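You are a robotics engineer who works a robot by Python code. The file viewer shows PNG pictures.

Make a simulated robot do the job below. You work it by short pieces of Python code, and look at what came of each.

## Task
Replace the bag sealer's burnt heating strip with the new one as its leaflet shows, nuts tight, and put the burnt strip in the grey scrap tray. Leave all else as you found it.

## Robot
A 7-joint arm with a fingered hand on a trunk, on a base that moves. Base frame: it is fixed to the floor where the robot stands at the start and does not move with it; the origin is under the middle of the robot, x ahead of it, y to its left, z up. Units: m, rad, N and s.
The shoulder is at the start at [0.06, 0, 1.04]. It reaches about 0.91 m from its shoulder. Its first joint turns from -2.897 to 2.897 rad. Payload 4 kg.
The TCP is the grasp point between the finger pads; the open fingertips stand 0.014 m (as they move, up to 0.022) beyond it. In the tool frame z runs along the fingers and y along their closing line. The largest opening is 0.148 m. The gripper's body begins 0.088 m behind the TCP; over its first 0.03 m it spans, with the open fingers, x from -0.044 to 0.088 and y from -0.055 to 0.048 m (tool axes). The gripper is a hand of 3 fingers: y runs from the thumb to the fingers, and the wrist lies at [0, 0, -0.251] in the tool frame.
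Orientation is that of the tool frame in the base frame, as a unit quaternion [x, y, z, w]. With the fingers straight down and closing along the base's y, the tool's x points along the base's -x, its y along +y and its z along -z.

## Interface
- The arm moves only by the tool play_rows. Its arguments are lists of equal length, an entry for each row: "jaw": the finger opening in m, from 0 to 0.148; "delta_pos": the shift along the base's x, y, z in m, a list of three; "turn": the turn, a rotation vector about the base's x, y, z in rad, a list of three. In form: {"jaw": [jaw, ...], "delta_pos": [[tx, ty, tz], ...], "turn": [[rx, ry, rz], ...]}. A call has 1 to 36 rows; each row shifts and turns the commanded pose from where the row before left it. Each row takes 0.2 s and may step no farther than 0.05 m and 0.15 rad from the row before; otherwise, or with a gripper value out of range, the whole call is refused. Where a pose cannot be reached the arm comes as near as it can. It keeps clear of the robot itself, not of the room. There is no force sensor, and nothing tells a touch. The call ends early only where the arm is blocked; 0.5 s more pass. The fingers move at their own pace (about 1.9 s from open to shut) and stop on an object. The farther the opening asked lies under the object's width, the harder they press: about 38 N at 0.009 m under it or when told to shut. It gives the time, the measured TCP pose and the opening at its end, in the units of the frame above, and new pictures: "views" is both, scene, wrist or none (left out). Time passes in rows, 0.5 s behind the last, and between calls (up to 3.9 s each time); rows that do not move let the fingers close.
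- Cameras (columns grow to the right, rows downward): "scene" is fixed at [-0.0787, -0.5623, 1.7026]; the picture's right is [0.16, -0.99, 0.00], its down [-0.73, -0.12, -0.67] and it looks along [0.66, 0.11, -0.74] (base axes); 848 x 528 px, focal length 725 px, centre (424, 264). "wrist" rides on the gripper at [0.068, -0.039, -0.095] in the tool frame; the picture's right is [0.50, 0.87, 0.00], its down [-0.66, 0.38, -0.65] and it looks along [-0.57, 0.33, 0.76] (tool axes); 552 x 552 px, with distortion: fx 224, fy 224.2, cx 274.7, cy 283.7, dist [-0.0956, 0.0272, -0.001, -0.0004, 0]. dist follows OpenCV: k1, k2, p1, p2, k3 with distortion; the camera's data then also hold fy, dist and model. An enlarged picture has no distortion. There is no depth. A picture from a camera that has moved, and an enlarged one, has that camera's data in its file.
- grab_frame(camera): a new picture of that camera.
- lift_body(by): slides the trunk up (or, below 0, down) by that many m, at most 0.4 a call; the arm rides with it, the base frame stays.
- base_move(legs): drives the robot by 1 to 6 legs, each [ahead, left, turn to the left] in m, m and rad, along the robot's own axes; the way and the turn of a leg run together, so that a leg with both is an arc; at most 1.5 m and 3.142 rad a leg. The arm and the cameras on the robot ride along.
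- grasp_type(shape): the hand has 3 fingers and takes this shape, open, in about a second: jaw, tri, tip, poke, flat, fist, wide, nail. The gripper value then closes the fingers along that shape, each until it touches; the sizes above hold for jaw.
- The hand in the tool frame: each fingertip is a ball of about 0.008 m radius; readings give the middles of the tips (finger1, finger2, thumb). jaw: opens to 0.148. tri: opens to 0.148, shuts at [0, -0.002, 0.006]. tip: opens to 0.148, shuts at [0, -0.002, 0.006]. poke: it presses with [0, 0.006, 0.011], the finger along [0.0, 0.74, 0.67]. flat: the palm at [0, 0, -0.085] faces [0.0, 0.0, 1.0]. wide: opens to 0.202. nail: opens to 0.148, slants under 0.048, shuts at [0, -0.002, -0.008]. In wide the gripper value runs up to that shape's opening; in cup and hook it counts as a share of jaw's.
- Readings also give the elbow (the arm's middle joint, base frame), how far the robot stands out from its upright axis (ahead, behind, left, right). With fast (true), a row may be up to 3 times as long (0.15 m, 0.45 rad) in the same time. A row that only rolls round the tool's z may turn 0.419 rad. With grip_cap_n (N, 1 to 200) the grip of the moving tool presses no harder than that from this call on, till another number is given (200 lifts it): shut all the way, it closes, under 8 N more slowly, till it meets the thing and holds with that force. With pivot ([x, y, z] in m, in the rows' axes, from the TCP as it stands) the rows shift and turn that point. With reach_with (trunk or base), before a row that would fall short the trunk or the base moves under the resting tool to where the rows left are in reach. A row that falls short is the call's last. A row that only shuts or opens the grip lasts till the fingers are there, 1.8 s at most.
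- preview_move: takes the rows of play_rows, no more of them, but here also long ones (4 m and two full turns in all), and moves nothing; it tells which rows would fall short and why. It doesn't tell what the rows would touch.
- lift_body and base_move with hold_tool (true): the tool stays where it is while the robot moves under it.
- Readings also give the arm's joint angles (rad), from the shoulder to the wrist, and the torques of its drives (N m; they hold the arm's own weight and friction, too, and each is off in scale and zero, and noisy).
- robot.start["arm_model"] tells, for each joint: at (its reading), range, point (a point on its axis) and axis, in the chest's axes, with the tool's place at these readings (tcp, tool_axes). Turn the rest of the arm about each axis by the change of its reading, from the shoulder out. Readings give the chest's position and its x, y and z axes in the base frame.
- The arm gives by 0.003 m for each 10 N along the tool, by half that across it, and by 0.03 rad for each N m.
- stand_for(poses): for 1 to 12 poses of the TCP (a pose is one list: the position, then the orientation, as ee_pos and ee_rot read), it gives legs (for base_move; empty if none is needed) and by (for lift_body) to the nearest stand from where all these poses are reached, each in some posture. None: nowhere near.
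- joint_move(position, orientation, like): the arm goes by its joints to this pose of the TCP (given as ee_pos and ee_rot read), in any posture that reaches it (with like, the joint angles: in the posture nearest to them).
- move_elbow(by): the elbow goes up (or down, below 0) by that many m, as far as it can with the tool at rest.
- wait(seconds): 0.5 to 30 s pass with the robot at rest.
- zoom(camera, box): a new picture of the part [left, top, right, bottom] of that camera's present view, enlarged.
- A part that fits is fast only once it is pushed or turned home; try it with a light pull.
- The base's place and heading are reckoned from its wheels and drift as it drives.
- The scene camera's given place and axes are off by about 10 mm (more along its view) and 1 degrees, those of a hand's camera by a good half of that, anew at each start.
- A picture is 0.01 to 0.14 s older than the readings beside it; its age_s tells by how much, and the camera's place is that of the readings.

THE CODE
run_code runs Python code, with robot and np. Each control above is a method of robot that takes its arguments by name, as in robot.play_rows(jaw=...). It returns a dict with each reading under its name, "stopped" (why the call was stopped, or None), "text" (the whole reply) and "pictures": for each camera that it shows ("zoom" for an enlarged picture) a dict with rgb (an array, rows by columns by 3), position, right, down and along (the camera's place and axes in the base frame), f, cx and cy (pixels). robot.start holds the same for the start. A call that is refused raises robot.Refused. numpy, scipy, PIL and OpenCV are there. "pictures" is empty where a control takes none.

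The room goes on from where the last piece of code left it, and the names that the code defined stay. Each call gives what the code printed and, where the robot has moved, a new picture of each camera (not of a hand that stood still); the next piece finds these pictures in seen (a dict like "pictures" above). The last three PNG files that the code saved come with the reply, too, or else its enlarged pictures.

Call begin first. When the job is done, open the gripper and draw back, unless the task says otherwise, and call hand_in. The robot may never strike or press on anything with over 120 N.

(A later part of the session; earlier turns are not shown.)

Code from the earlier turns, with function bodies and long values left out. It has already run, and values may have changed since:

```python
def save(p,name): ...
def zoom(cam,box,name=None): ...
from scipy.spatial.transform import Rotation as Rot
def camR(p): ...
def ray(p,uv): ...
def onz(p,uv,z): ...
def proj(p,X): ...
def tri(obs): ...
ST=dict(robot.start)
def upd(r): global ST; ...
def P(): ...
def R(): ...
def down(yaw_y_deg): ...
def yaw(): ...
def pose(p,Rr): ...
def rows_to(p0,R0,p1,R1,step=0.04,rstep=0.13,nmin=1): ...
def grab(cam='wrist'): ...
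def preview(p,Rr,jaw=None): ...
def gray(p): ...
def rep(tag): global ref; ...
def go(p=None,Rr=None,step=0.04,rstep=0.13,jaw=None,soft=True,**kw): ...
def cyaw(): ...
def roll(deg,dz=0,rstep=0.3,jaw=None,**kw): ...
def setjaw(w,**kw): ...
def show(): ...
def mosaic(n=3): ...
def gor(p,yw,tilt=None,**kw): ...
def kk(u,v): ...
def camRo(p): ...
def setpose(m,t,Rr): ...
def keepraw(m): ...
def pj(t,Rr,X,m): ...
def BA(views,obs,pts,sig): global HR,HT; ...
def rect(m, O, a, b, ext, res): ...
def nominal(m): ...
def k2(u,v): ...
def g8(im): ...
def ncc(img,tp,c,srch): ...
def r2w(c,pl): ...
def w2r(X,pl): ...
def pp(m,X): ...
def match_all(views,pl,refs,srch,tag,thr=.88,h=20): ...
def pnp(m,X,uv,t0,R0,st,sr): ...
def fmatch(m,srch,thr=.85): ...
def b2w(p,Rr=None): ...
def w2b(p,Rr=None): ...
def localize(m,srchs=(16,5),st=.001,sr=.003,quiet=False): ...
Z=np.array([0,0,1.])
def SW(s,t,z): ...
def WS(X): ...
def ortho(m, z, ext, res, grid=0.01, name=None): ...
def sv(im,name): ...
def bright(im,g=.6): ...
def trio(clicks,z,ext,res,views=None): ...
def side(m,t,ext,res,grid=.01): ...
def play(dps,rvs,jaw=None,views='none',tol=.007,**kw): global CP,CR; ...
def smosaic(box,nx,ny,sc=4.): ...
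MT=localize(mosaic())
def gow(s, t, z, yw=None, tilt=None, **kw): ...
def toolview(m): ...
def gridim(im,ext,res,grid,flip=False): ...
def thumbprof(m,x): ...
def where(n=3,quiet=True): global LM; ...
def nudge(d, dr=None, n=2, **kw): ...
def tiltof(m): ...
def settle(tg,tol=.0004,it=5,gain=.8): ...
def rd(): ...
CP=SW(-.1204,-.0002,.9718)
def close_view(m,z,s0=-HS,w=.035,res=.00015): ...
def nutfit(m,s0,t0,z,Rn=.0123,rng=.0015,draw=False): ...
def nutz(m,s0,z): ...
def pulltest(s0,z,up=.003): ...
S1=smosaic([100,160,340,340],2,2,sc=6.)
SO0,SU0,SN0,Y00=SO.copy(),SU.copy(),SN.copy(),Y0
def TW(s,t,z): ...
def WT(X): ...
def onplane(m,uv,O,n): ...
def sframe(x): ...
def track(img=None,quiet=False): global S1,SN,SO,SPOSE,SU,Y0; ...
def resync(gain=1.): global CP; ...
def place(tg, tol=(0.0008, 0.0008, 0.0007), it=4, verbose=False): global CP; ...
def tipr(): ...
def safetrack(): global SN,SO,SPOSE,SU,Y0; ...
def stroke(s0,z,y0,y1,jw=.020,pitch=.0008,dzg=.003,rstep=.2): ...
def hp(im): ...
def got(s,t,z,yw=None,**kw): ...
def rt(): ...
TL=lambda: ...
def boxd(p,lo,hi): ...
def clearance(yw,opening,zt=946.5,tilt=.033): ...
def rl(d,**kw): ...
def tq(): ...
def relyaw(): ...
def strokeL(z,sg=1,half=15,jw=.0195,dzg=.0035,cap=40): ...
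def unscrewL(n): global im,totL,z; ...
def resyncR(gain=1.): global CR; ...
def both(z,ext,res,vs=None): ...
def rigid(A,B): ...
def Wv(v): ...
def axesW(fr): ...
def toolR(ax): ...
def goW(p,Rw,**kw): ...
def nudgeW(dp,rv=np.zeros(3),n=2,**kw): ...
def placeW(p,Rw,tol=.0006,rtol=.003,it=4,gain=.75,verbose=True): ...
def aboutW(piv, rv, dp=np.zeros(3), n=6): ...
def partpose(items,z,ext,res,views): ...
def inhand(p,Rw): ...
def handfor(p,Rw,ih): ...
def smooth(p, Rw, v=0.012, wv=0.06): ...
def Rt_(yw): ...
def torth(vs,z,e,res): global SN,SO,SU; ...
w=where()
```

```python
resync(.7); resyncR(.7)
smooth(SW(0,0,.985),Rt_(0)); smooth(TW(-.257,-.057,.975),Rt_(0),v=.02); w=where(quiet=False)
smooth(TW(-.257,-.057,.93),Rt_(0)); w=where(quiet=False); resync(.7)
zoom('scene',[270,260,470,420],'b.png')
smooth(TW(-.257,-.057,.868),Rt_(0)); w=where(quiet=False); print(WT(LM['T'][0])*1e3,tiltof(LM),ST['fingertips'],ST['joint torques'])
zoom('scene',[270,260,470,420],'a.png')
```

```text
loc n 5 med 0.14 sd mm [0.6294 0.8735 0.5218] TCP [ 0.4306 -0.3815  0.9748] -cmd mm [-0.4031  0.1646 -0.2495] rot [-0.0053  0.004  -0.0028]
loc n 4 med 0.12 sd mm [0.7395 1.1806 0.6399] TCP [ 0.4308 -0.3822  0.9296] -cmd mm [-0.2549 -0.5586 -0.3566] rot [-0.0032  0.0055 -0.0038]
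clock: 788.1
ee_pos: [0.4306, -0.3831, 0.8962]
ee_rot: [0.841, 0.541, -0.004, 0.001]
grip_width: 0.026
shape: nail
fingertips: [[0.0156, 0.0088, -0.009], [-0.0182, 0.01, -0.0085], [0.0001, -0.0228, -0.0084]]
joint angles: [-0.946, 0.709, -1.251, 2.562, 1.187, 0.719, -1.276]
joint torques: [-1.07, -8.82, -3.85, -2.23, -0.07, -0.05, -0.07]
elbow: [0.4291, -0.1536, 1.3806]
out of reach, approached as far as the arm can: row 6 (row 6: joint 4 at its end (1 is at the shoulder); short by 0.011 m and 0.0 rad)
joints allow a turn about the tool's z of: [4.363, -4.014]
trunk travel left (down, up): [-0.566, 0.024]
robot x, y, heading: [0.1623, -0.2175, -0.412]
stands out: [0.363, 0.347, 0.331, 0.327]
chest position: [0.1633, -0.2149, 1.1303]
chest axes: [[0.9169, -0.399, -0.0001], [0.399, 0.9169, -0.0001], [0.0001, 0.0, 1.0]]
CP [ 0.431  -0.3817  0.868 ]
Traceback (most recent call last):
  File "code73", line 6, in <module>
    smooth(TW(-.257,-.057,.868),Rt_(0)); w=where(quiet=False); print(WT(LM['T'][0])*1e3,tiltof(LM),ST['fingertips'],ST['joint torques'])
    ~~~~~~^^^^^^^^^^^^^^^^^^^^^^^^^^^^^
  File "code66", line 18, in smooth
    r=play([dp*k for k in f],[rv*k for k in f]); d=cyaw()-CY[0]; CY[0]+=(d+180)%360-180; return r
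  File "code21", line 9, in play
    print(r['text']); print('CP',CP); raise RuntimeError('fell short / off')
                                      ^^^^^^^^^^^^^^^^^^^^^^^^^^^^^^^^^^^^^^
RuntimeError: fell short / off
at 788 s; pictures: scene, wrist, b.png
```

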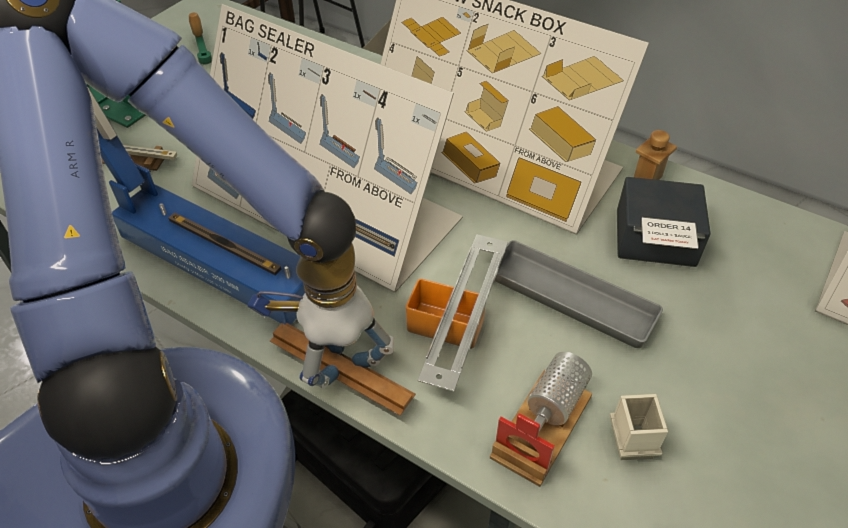

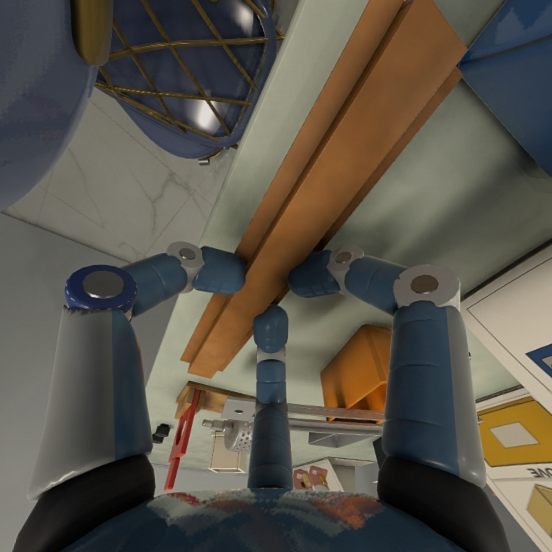

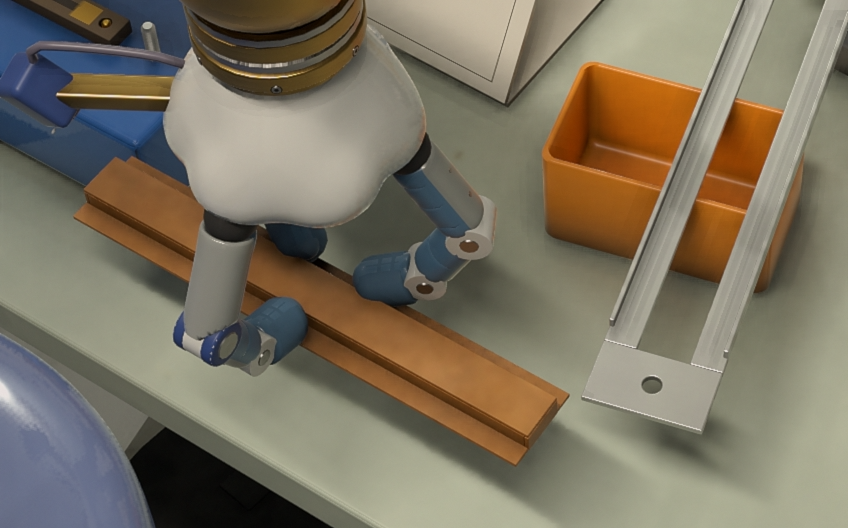

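```python
CP=P();CR=R()
print(preview(TW(-.257,-.050,.86),Rt_(0)))
smooth(TW(-.257,-.050,.89),Rt_(0),v=.006); smooth(TW(-.257,-.050,.866),Rt_(0),v=.008); show(); print(rt(),ST['joint torques'])
for i in range(6):
    nudge([0,0,-.0015]); print(rt(),'cmd %.1f'%(CP[2]*1e3),ST['joint torques'])
    if P()[2]<.8612 or P()[2]-CP[2]>.002: break
zoom('scene',[270,300,430,430],'a.png')
```

```text
every row is in reach
fingertips at the last pose, as now bent (base frame): [[0.454, -0.374, 0.868], [0.441, -0.405, 0.868], [0.419, -0.375, 0.867]]
t 790.4 pos [ 0.4389 -0.385   0.8642] err mm [ 1.478  -0.4279 -1.8   ] rerr [ 0.0028 -0.0006 -0.0014] yaw -24.5 w 0.026 q [-0.82, 0.778, -1.1, 2.538, 1.349, 0.7, -1.396]
[-256.7787  -48.4773  864.2   ] [-0.49, -10.2, -3.9, -1.53, -0.06, -0.02, -0.09]
[-256.7044  -48.0717  863.2   ] cmd 864.5 [-0.38, -9.72, -3.65, -1.92, -0.06, -0.04, -0.05]
[-255.9011  -49.2052  861.5   ] cmd 863.0 [-1.02, -10.17, -3.65, -1.4, -0.1, -0.06, 0.0]
[-255.8107  -48.0382  860.8   ] cmd 861.5 [-0.14, -8.71, -2.87, -1.49, -0.01, -0.05, -0.08]
at 792 s; pictures: scene, wrist, a.png
```

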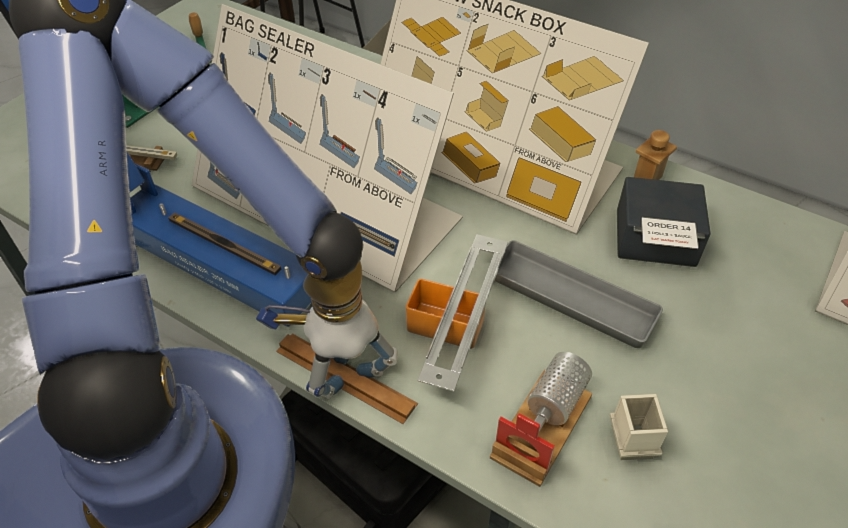

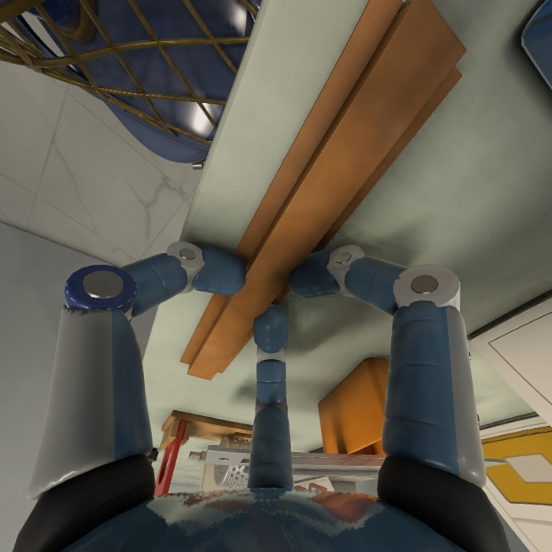

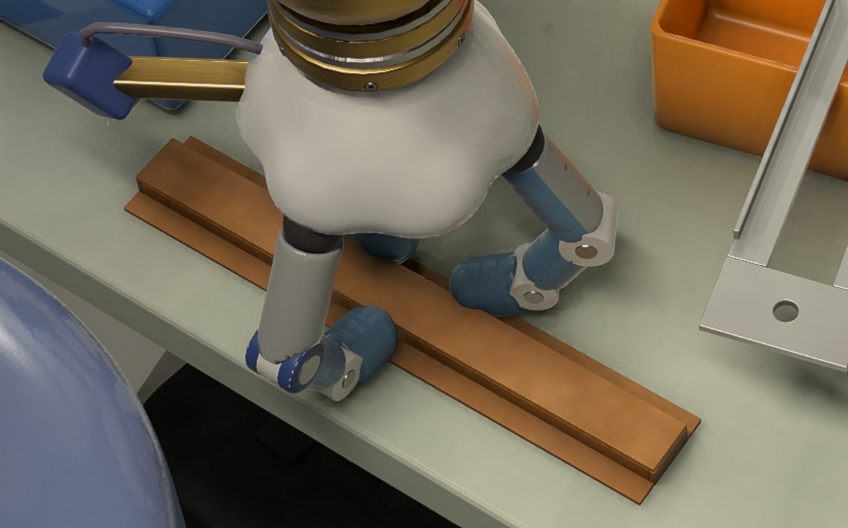

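```python
nudge([0,0,.0006]); setjaw(.04); smooth(TW(-.257,-.048,.90),Rt_(0),v=.008); smooth(TW(-.25,-.035,.99),Rt_(0),v=.02)
gow(0,0,1.0,0); w=where(quiet=False); resync(.8); resyncR(.8); gow(-.01,0,.985); w=where(quiet=False); track(); mS=LM
sv(both(.928,[-.16,.16,-.025,.025],.00017),'a.png')
save(S1,'b.png')
```

```text
loc n 60 med 0.07 sd mm [0.1413 0.0766 0.1278] TCP [ 0.594  -0.1712  0.9979] -cmd mm [ 1.1176 -0.5578 -2.1468] rot [ 0.0021 -0.0022  0.0007]
loc n 58 med 0.08 sd mm [0.1614 0.071  0.1582] TCP [ 0.5898 -0.1799  0.9856] -cmd mm [ 0.8918 -0.076   0.6046] rot [ 0.004  -0.0026  0.0004]
sealer ds 1.99 dt 3.11 mm, 0.92 deg; n 22, med px 0.13
at 802 s; pictures: scene, wrist, a.png, b.png
```

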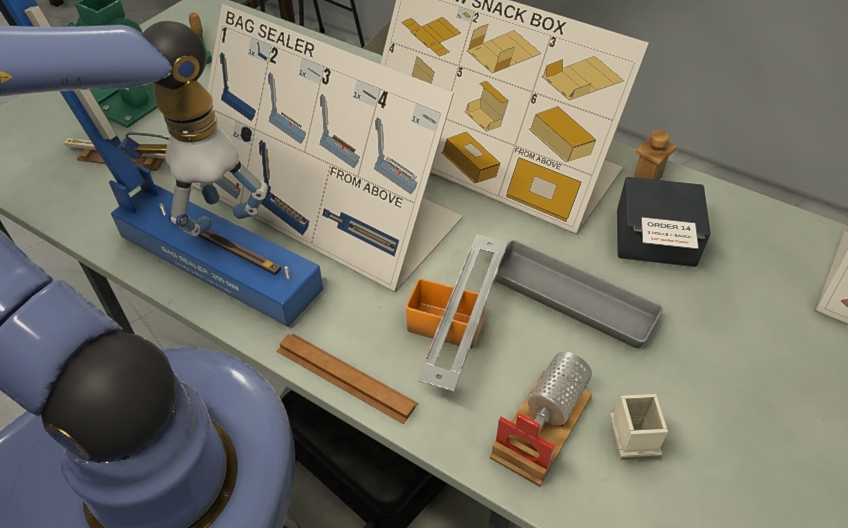

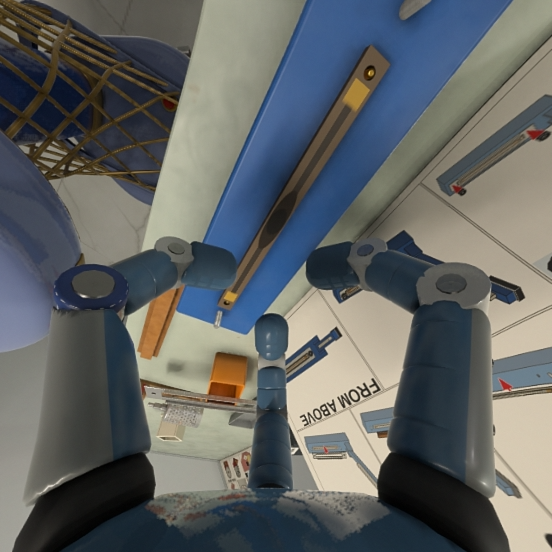

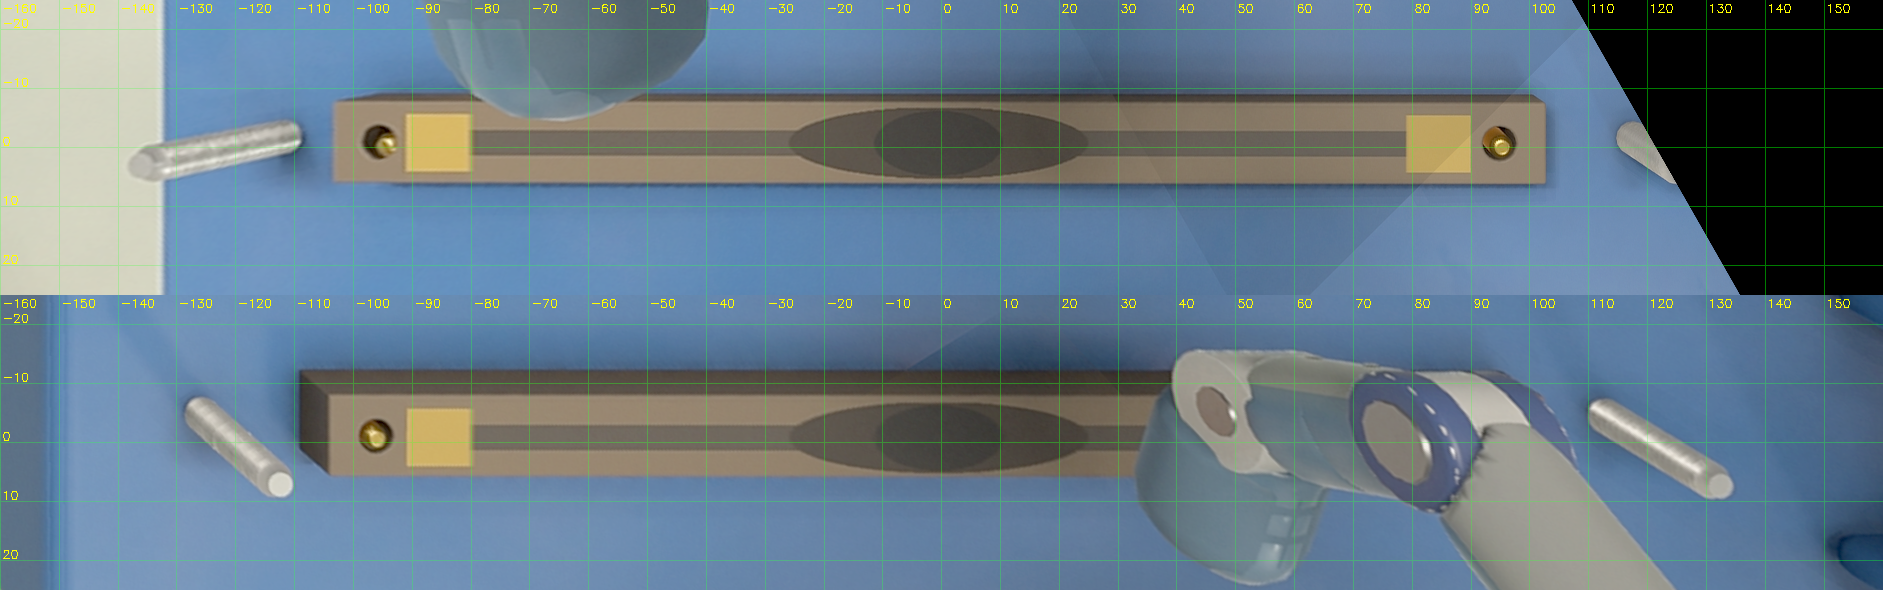

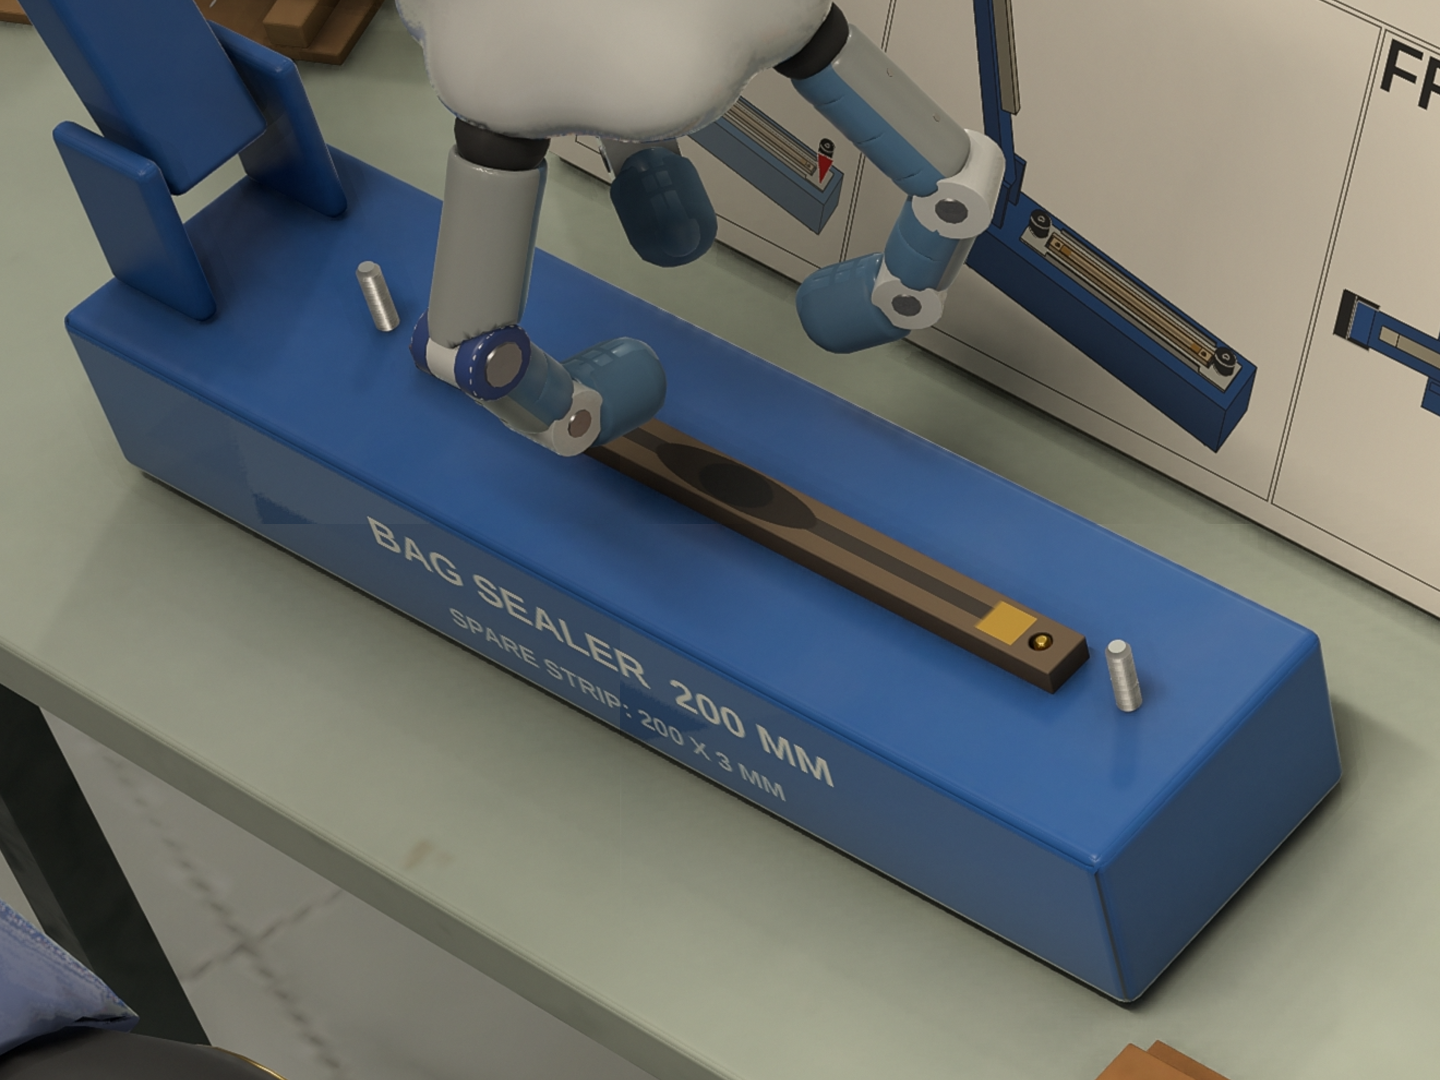

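```python
setjaw(.033); gow(-.0004,.0036,.94,step=.01); w=place([-.0004,.0036,.94],it=2); print(w*1e3,tiltof(LM))
gow(-.0004,.0036,.925,step=.004); w=place([-.0004,.0036,.924],it=3); print(w*1e3,ST['joint torques'])
for i in range(7):
    nudge([0,0,-.0013]); w=where(); print(np.round(w*1e3,2),'cmd %.1f'%(CP[2]*1e3),ST['joint torques'],ST['fingertips'])
    if w[2]-CP[2]>.0011: break
zoom('scene',[170,190,270,280],'a.png')
```

```text
[ -0.2619   4.4823 940.4539] (array([ 0.0032, -0.0011]), np.float64(0.04076110810070688))
[ -0.8159   4.186  924.6654] [-0.43, -12.22, -6.41, -2.98, -0.02, 0.04, -0.05]
[ -0.44   4.11 923.14] cmd 923.5 [-0.32, -11.93, -6.13, -2.87, -0.03, -0.05, -0.06] [[0.022, 0.0121, -0.0077], [-0.0215, 0.012, -0.0077], [-0.0001, -0.0247, -0.0083]]
[ -0.67   3.46 921.58] cmd 922.2 [-0.58, -12.62, -6.29, -2.68, -0.02, -0.04, -0.06] [[0.022, 0.0121, -0.0077], [-0.0215, 0.012, -0.0077], [-0.0001, -0.0247, -0.0083]]
[ -0.39   3.48 920.37] cmd 920.9 [-0.46, -12.02, -6.16, -2.85, -0.03, -0.04, -0.04] [[0.022, 0.0121, -0.0077], [-0.0215, 0.012, -0.0077], [-0.0001, -0.0247, -0.0083]]
[ -0.36   3.48 919.27] cmd 919.6 [-0.59, -12.38, -6.3, -2.91, -0.13, 0.03, -0.01] [[0.022, 0.0121, -0.0077], [-0.0215, 0.012, -0.0077], [-0.0001, -0.0247, -0.0083]]
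[ -0.32   3.47 919.21] cmd 918.3 [-0.17, -11.11, -5.21, -2.87, 0.1, -0.15, -0.01] [[0.022, 0.0121, -0.0077], [-0.0215, 0.012, -0.0077], [-0.0001, -0.0247, -0.0083]]
[ -0.16   3.93 918.67] cmd 917.0 [-0.63, -11.21, -4.71, -2.76, 0.29, -0.2, -0.06] [[0.0215, 0.0127, -0.0099], [-0.0211, 0.0122, -0.0089], [-0.0001, -0.0239, -0.0086]]
at 810 s; pictures: scene, wrist, a.png
```

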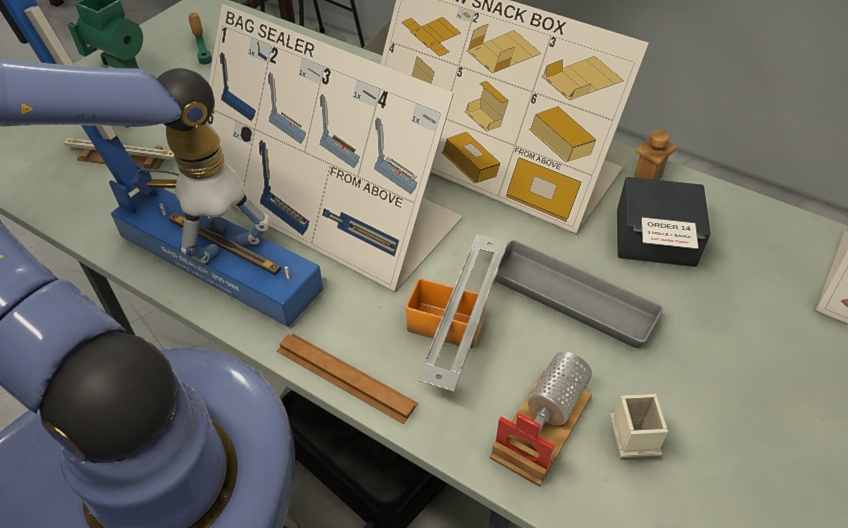

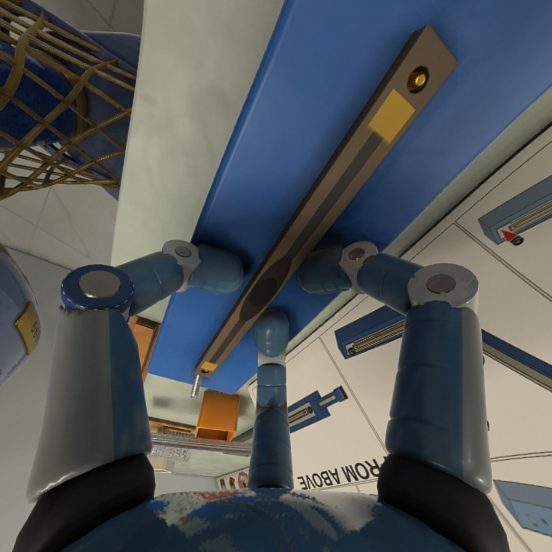

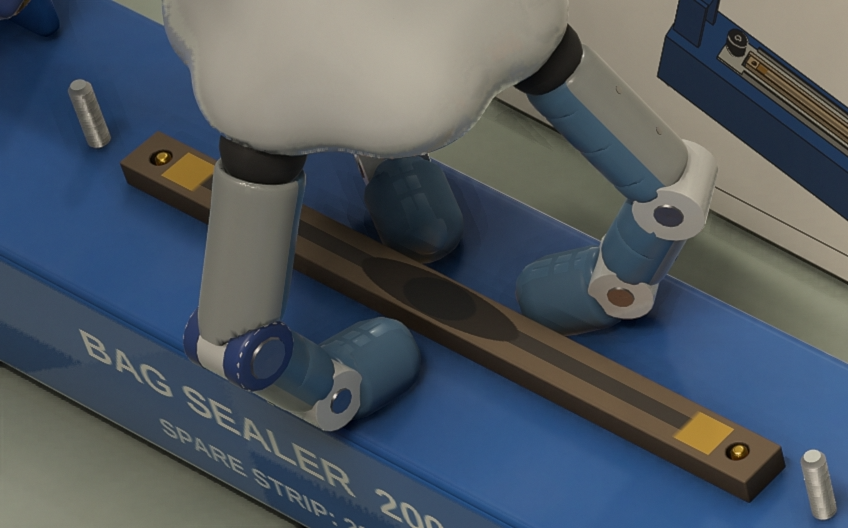

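```python
nudge([0,0,.0008]); setjaw(.012,grip_cap_n=4); play([[0,0,0]]*2,[[0,0,0]]*2); w=where(); print(w*1e3,ST['grip_width'],ST['fingertips'],ST['joint torques'])
zoom('scene',[160,185,290,285],'b.png')
nudge([0,0,.004],n=5); w=where(); print(w*1e3,ST['grip_width'],ST['fingertips'],ST['joint torques'])
zoom('scene',[160,185,290,285],'a.png')
```

```text
[  0.1187   3.7746 917.5591] 0.0231 [[0.0149, 0.0086, -0.0092], [-0.0152, 0.0092, -0.0106], [-0.0001, -0.018, -0.0094]] [-0.65, -11.78, -4.93, -1.96, -0.2, 0.32, -0.04]
[ -0.5462   4.2239 920.9454] 0.0214 [[0.014, 0.0094, -0.0101], [-0.0144, 0.0092, -0.0093], [-0.0001, -0.018, -0.0094]] [-0.28, -12.24, -6.12, -2.29, -0.27, 0.16, -0.05]
at 814 s; pictures: scene, wrist, b.png, a.png
```

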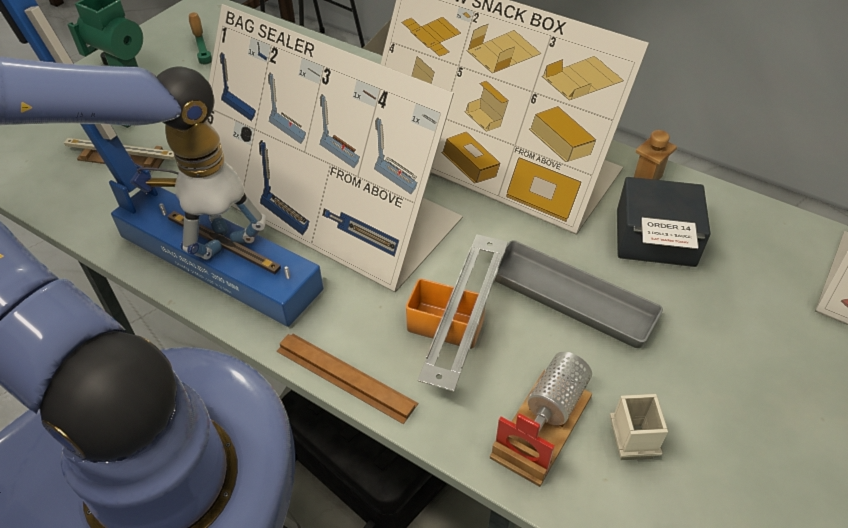

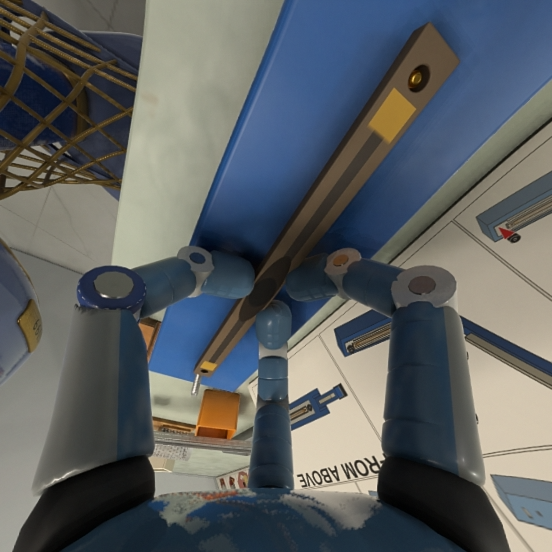

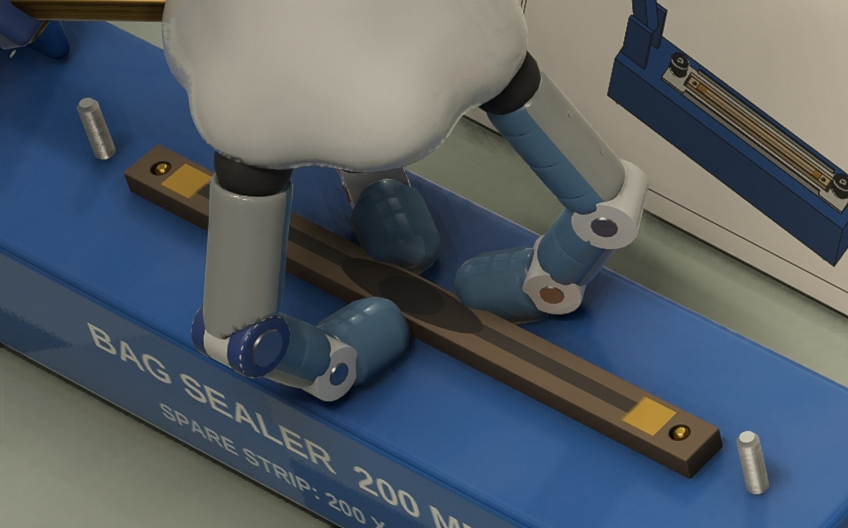

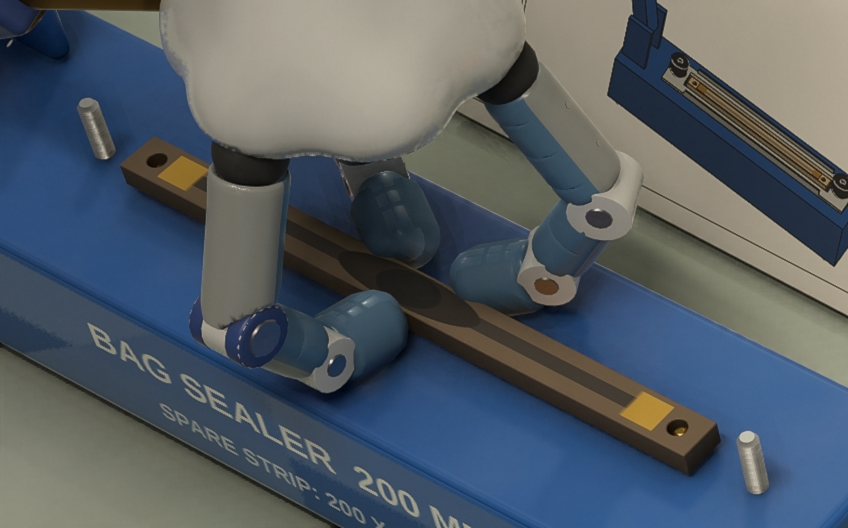

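```python
nudge([0,0,.007],n=7); w=where(); print(w*1e3,ST['grip_width'],ST['fingertips']); zoom('scene',[160,185,290,285],'b.png')
nudge([0,0,.025],n=10); w=where(); print(w*1e3,ST['grip_width'],ST['fingertips']); track(quiet=True); mSH=LM
sv(both(.963,[-.16,.16,-.04,.025],.00017),'a.png')
```

```text
[  0.1838   3.8681 927.0515] 0.0213 [[0.014, 0.0094, -0.0101], [-0.0144, 0.0092, -0.0093], [-0.0001, -0.018, -0.0094]]
[  0.0365   3.963  953.1418] 0.0213 [[0.014, 0.0094, -0.0101], [-0.0144, 0.0092, -0.0093], [-0.0001, -0.018, -0.0094]]
at 818 s; pictures: scene, wrist, b.png, a.png
```

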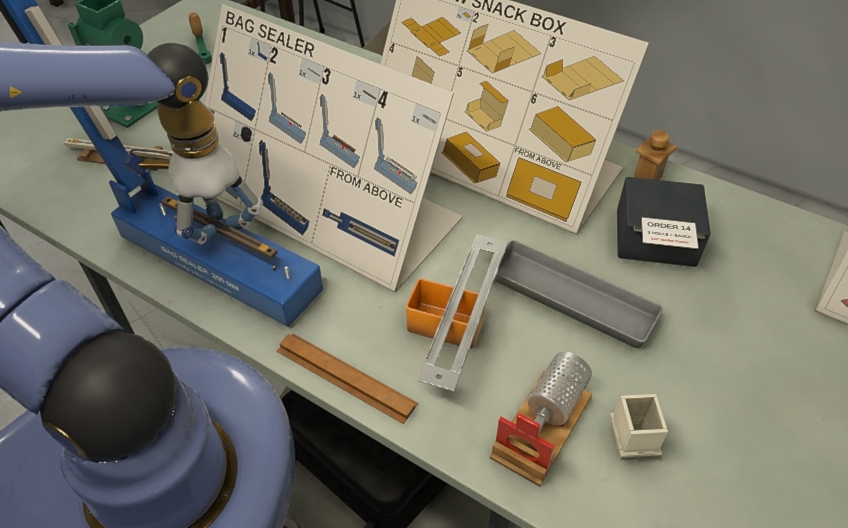

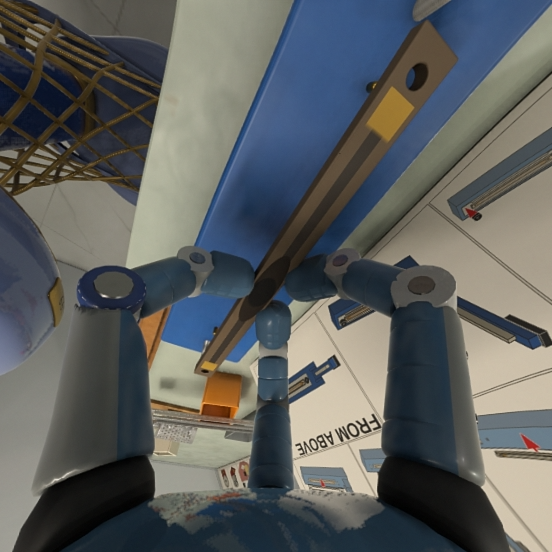

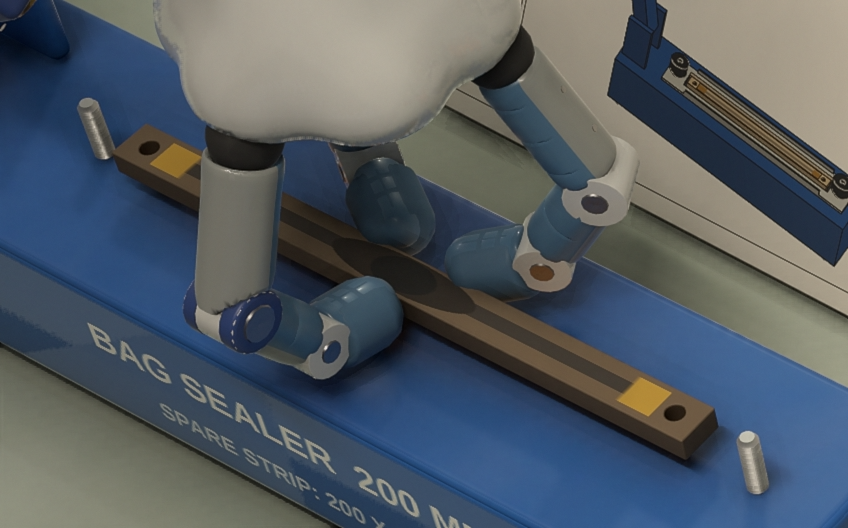

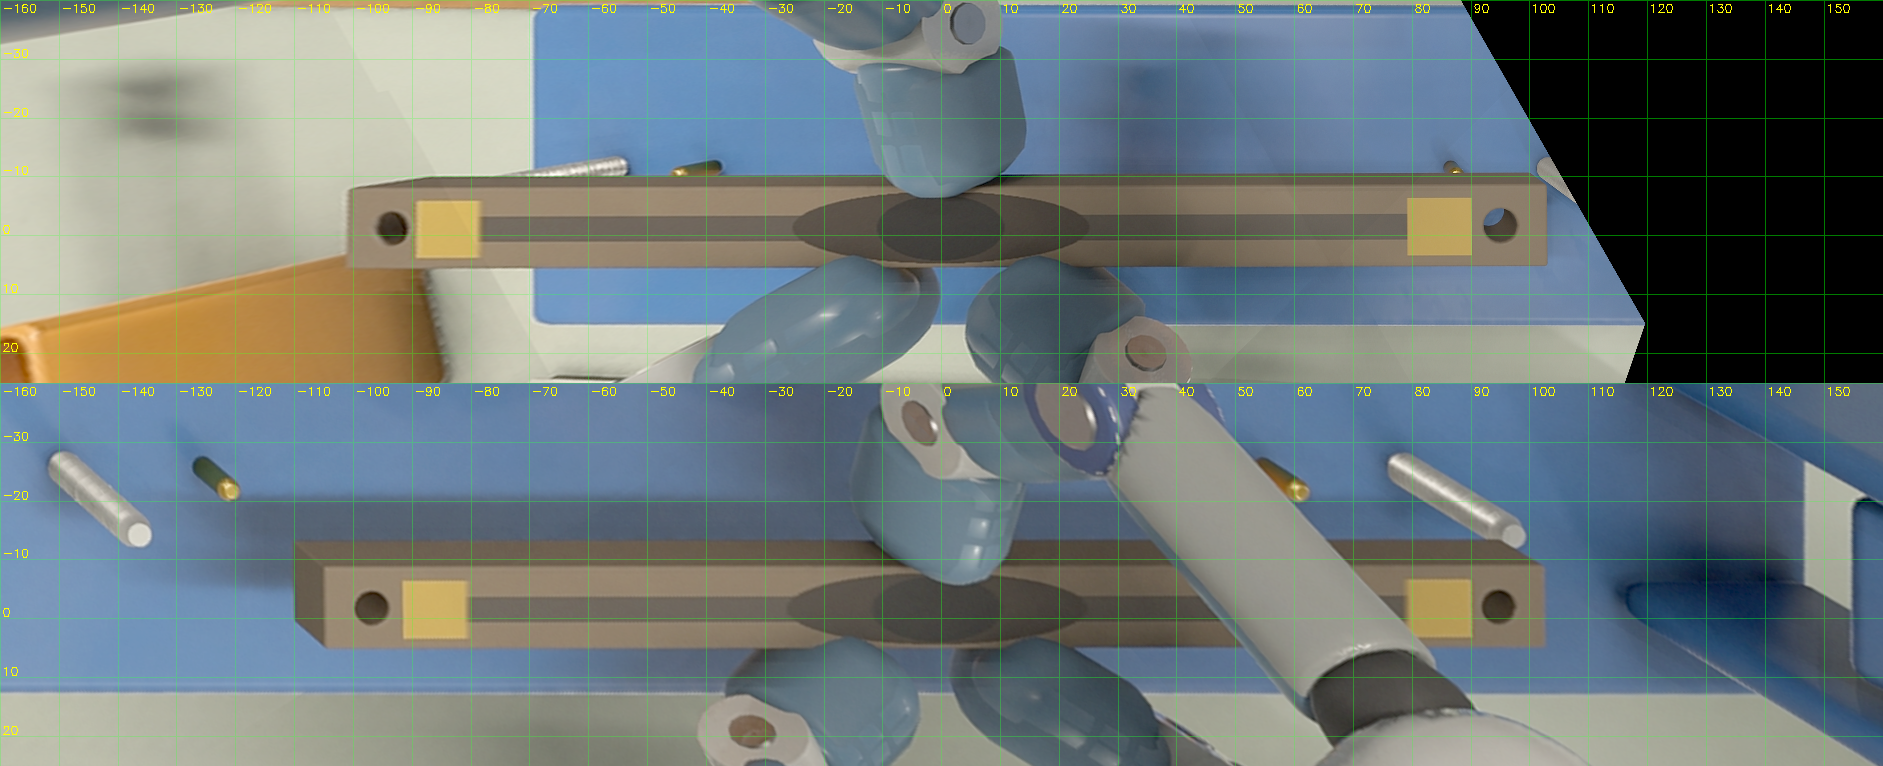

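```python
pl=np.array([[18,9.4],[39,14.5],[60,43],[38,92]]); pts_=np.vstack([np.linspace(pl[i],pl[i+1],15) for i in range(3)])
best=[]
for rollv in range(-25,26,5):
  for off in range(-15,16,1):
    for zt in np.arange(862,885,1.):
        ok=True
        for dr in (0,4):
          for sy in (-1,.5):
            y=(pts_[:,0]+dr)*sy;h=pts_[:,1];a=np.radians(rollv); Y=off+y*np.cos(a)+h*np.sin(a);H=zt-y*np.sin(a)+h*np.cos(a)
            d=np.hypot(np.maximum(0,np.maximum(34-abs(Y),abs(Y)-37)),np.maximum(0,H-883))
            if d.min()<8.5 or (H.min()-862)<7.5: ok=False
        if ok: best.append((zt+5*np.sin(np.radians(rollv)),zt,rollv,off)); break
print(sorted(best)[:8]); print([b for b in sorted(best) if b[2]==0][:3])
resync(.7); resyncR(.7)
smooth(SW(-.02,0,1.0),Rt_(0)); smooth(TW(-.42,.03,1.01),Rt_(0),v=.022); show()
print(preview(TW(-.467,.234,.97),Rt_(0)),preview(TW(-.467,.234,.875),Rt_(0)),preview(TW(-.467,.234,.872),Rot.from_rotvec(SU0*.17)*Rt_(0)))
smooth(TW(-.467,.234,.99),Rt_(0),v=.02); show(); print(ST['grip_width'],ST['elbow'])
mT2=mosaic(); keepraw(mT2); nominal(mT2)
sv(bright(np.hstack(torth((mT2,MT),.882,[-.62,-.30,.16,.31],.00034))),'a.png')
```

```text
[(np.float64(873.2940952255126), np.float64(872.0), 15, -4), (np.float64(873.2940952255126), np.float64(872.0), 15, -3), (np.float64(873.7101007166283), np.float64(872.0), 20, -9), (np.float64(873.7101007166283), np.float64(872.0), 20, -8), (np.float64(873.7101007166283), np.float64(872.0), 20, -7), (np.float64(874.1130913087035), np.float64(872.0), 25, -12), (np.float64(874.1130913087035), np.float64(872.0), 25, -11), (np.float64(874.2940952255126), np.float64(873.0), 15, -6)]
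[(np.float64(877.0), np.float64(877.0), 0, 10), (np.float64(878.0), np.float64(878.0), 0, 6), (np.float64(878.0), np.float64(878.0), 0, 7)]
t 825.8 pos [ 0.4416 -0.5648  1.0106] err mm [-1.293   1.2633  0.6   ] rerr [-0.0028  0.0006 -0.0014] yaw -24.5 w 0.021 q [-0.471, 0.707, -1.361, 2.009, 0.785, 1.107, -1.229]
every row is in reach
fingertips at the last pose, as now bent (base frame): [[0.624, -0.685, 0.979], [0.613, -0.71, 0.978], [0.594, -0.686, 0.978]] every row is in reach
fingertips at the last pose, as now bent (base frame): [[0.624, -0.685, 0.884], [0.613, -0.71, 0.883], [0.594, -0.686, 0.883]] every row is in reach
fingertips at the last pose, as now bent (base frame): [[0.626, -0.685, 0.88], [0.614, -0.711, 0.879], [0.595, -0.687, 0.883]]
t 829.6 pos [ 0.6089 -0.6934  0.9876] err mm [-0.3231 -0.2175 -2.4   ] rerr [-0.      0.     -0.0014] yaw -24.5 w 0.021 q [-0.003, 1.112, -1.072, 1.042, 0.922, 1.424, -0.853]
0.021 [0.49, -0.394, 1.2662]
at 830 s; pictures: scene, wrist, a.png
```

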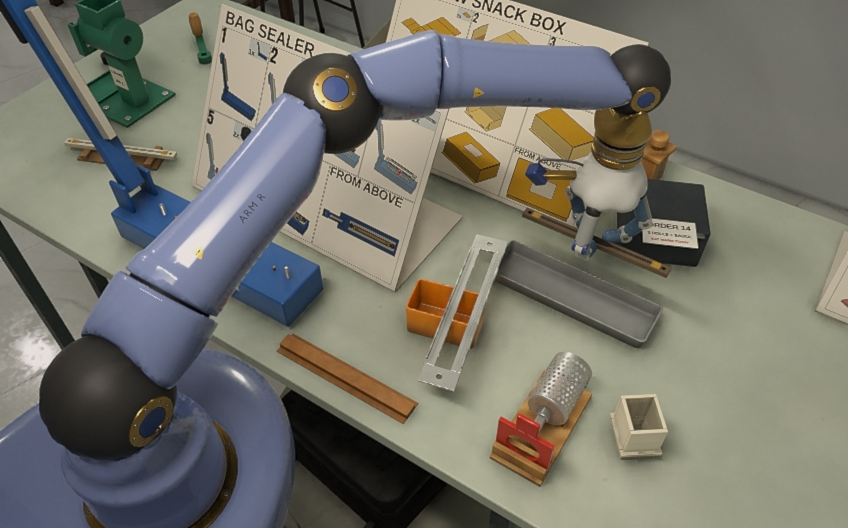

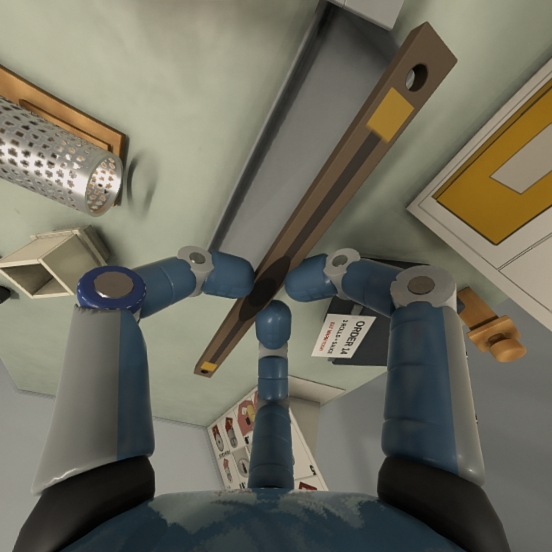

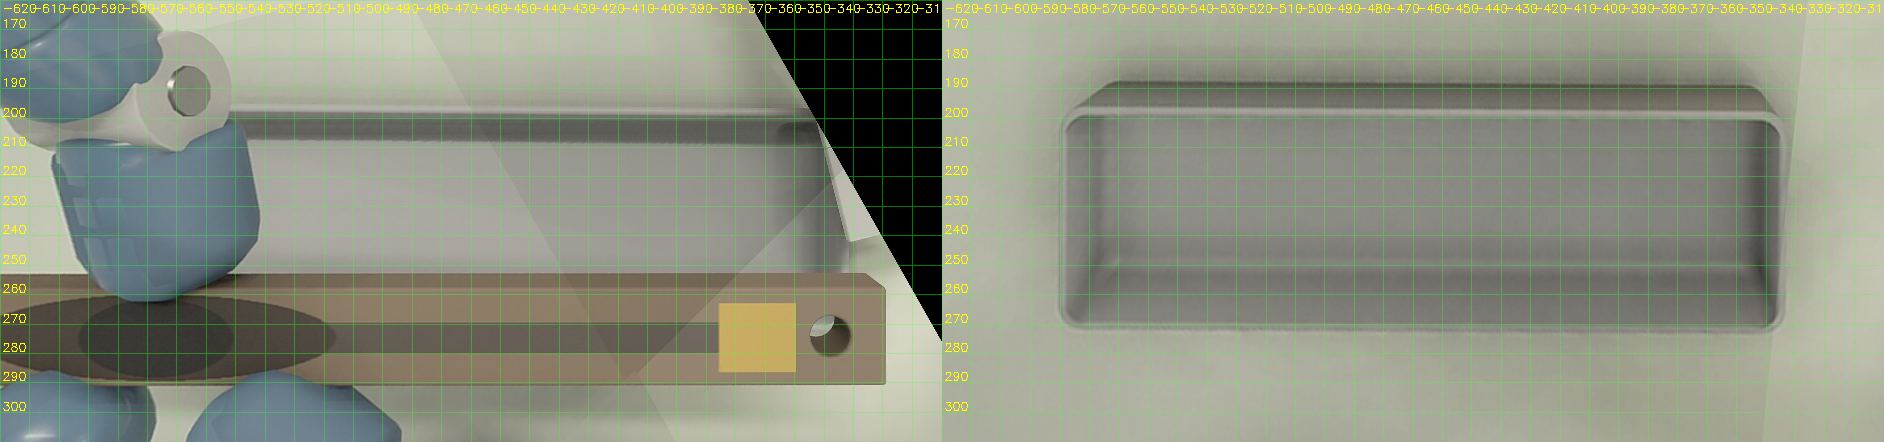

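```python
RT=Rot.from_rotvec(SU0*.26)*Rt_(0)
print(preview(TW(-.464,.231,.93),RT),preview(TW(-.464,.231,.873),RT))
smooth(TW(-.464,.231,.93),Rot.from_rotvec(SU0*.13)*Rt_(0)); show()
smooth(TW(-.464,.231,.895),RT,v=.008); show(); print(rt(),ST['joint torques'],ST['elbow'])
zoom('scene',[470,190,690,360],'a.png')
```

```text
every row is in reach
fingertips at the last pose, as now bent (base frame): [[0.623, -0.68, 0.94], [0.612, -0.705, 0.939], [0.594, -0.682, 0.946]] every row is in reach
fingertips at the last pose, as now bent (base frame): [[0.623, -0.68, 0.883], [0.612, -0.705, 0.882], [0.594, -0.682, 0.889]]
t 831.5 pos [ 0.6069 -0.6896  0.93  ] err mm [-0.8314 -0.3893 -0.    ] rerr [-0.0009 -0.0009 -0.0009] yaw -24.5 w 0.021 q [0.038, 1.257, -1.054, 0.911, 0.908, 1.478, -0.782]
t 833.3 pos [ 0.6079 -0.6883  0.8949] err mm [ 0.1686  0.9107 -0.1   ] rerr [-0.0024  0.0004  0.0008] yaw -24.4 w 0.021 q [0.166, 1.412, -1.028, 0.569, 0.869, 1.639, -0.628]
[-463.101  230.777  894.9  ] [-0.28, -21.46, -3.54, -3.37, -0.19, 0.23, -0.05] [0.4816, -0.4503, 1.1655]
at 833 s; pictures: scene, wrist, a.png
```

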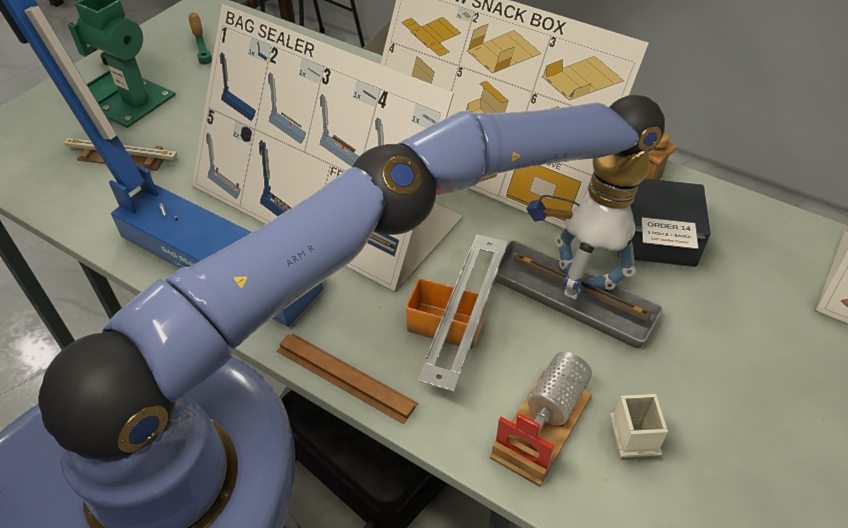

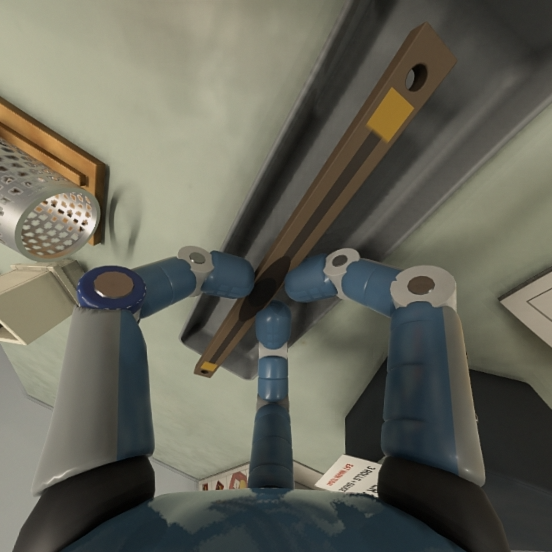

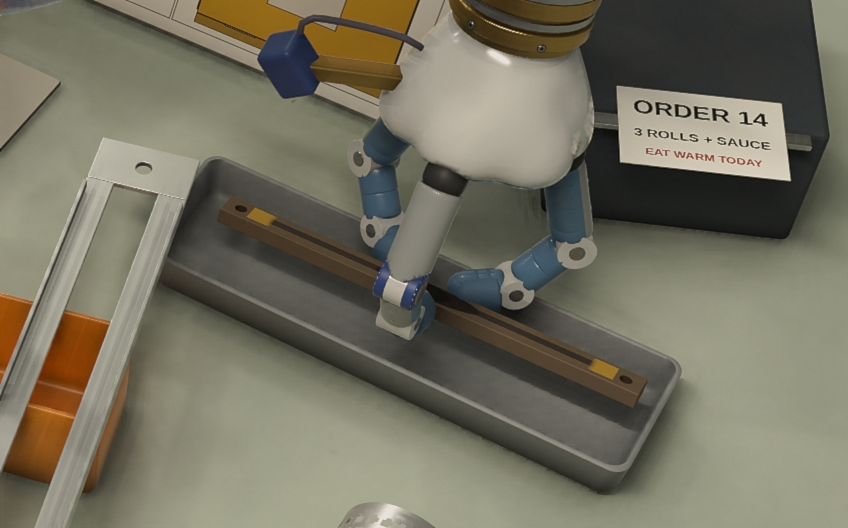

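```python
smooth(TW(-.463,.231,.878),RT,v=.005); print(rt(),ST['joint torques'])
for i in range(4):
    nudgeW(-.002*Z); print(rt(),'cmd %.1f'%(CP[2]*1e3),ST['joint torques'])
    if P()[2]-CP[2]>.0015: break
zoom('scene',[470,190,690,360],'b.png')
setjaw(.029); play([[0,0,0]]*2,[[0,0,0]]*2)
smooth(TW(-.463,.235,.92),RT,v=.01); smooth(TW(-.463,.22,1.0),Rt_(0),v=.02)
zoom('scene',[470,190,690,360],'a.png')
```

```text
[-463.4233  229.8251  879.5   ] [-0.38, -21.09, -3.7, -3.79, -0.23, 0.19, -0.01]
[-463.216   229.0721  876.5   ] cmd 876.0 [-0.35, -21.27, -3.62, -3.75, -0.28, 0.22, -0.01]
[-462.0659  229.4286  872.8   ] cmd 874.0 [-0.44, -21.41, -3.62, -3.65, -0.2, 0.26, -0.04]
[-462.5954  229.2297  871.6   ] cmd 872.0 [-0.44, -21.41, -3.74, -3.69, -0.24, 0.19, -0.03]
[-463.3988  230.3631  871.9   ] cmd 870.0 [-0.11, -20.87, -3.42, -3.6, -0.2, 0.32, 0.0]
at 844 s; pictures: scene, wrist, b.png, a.png
```

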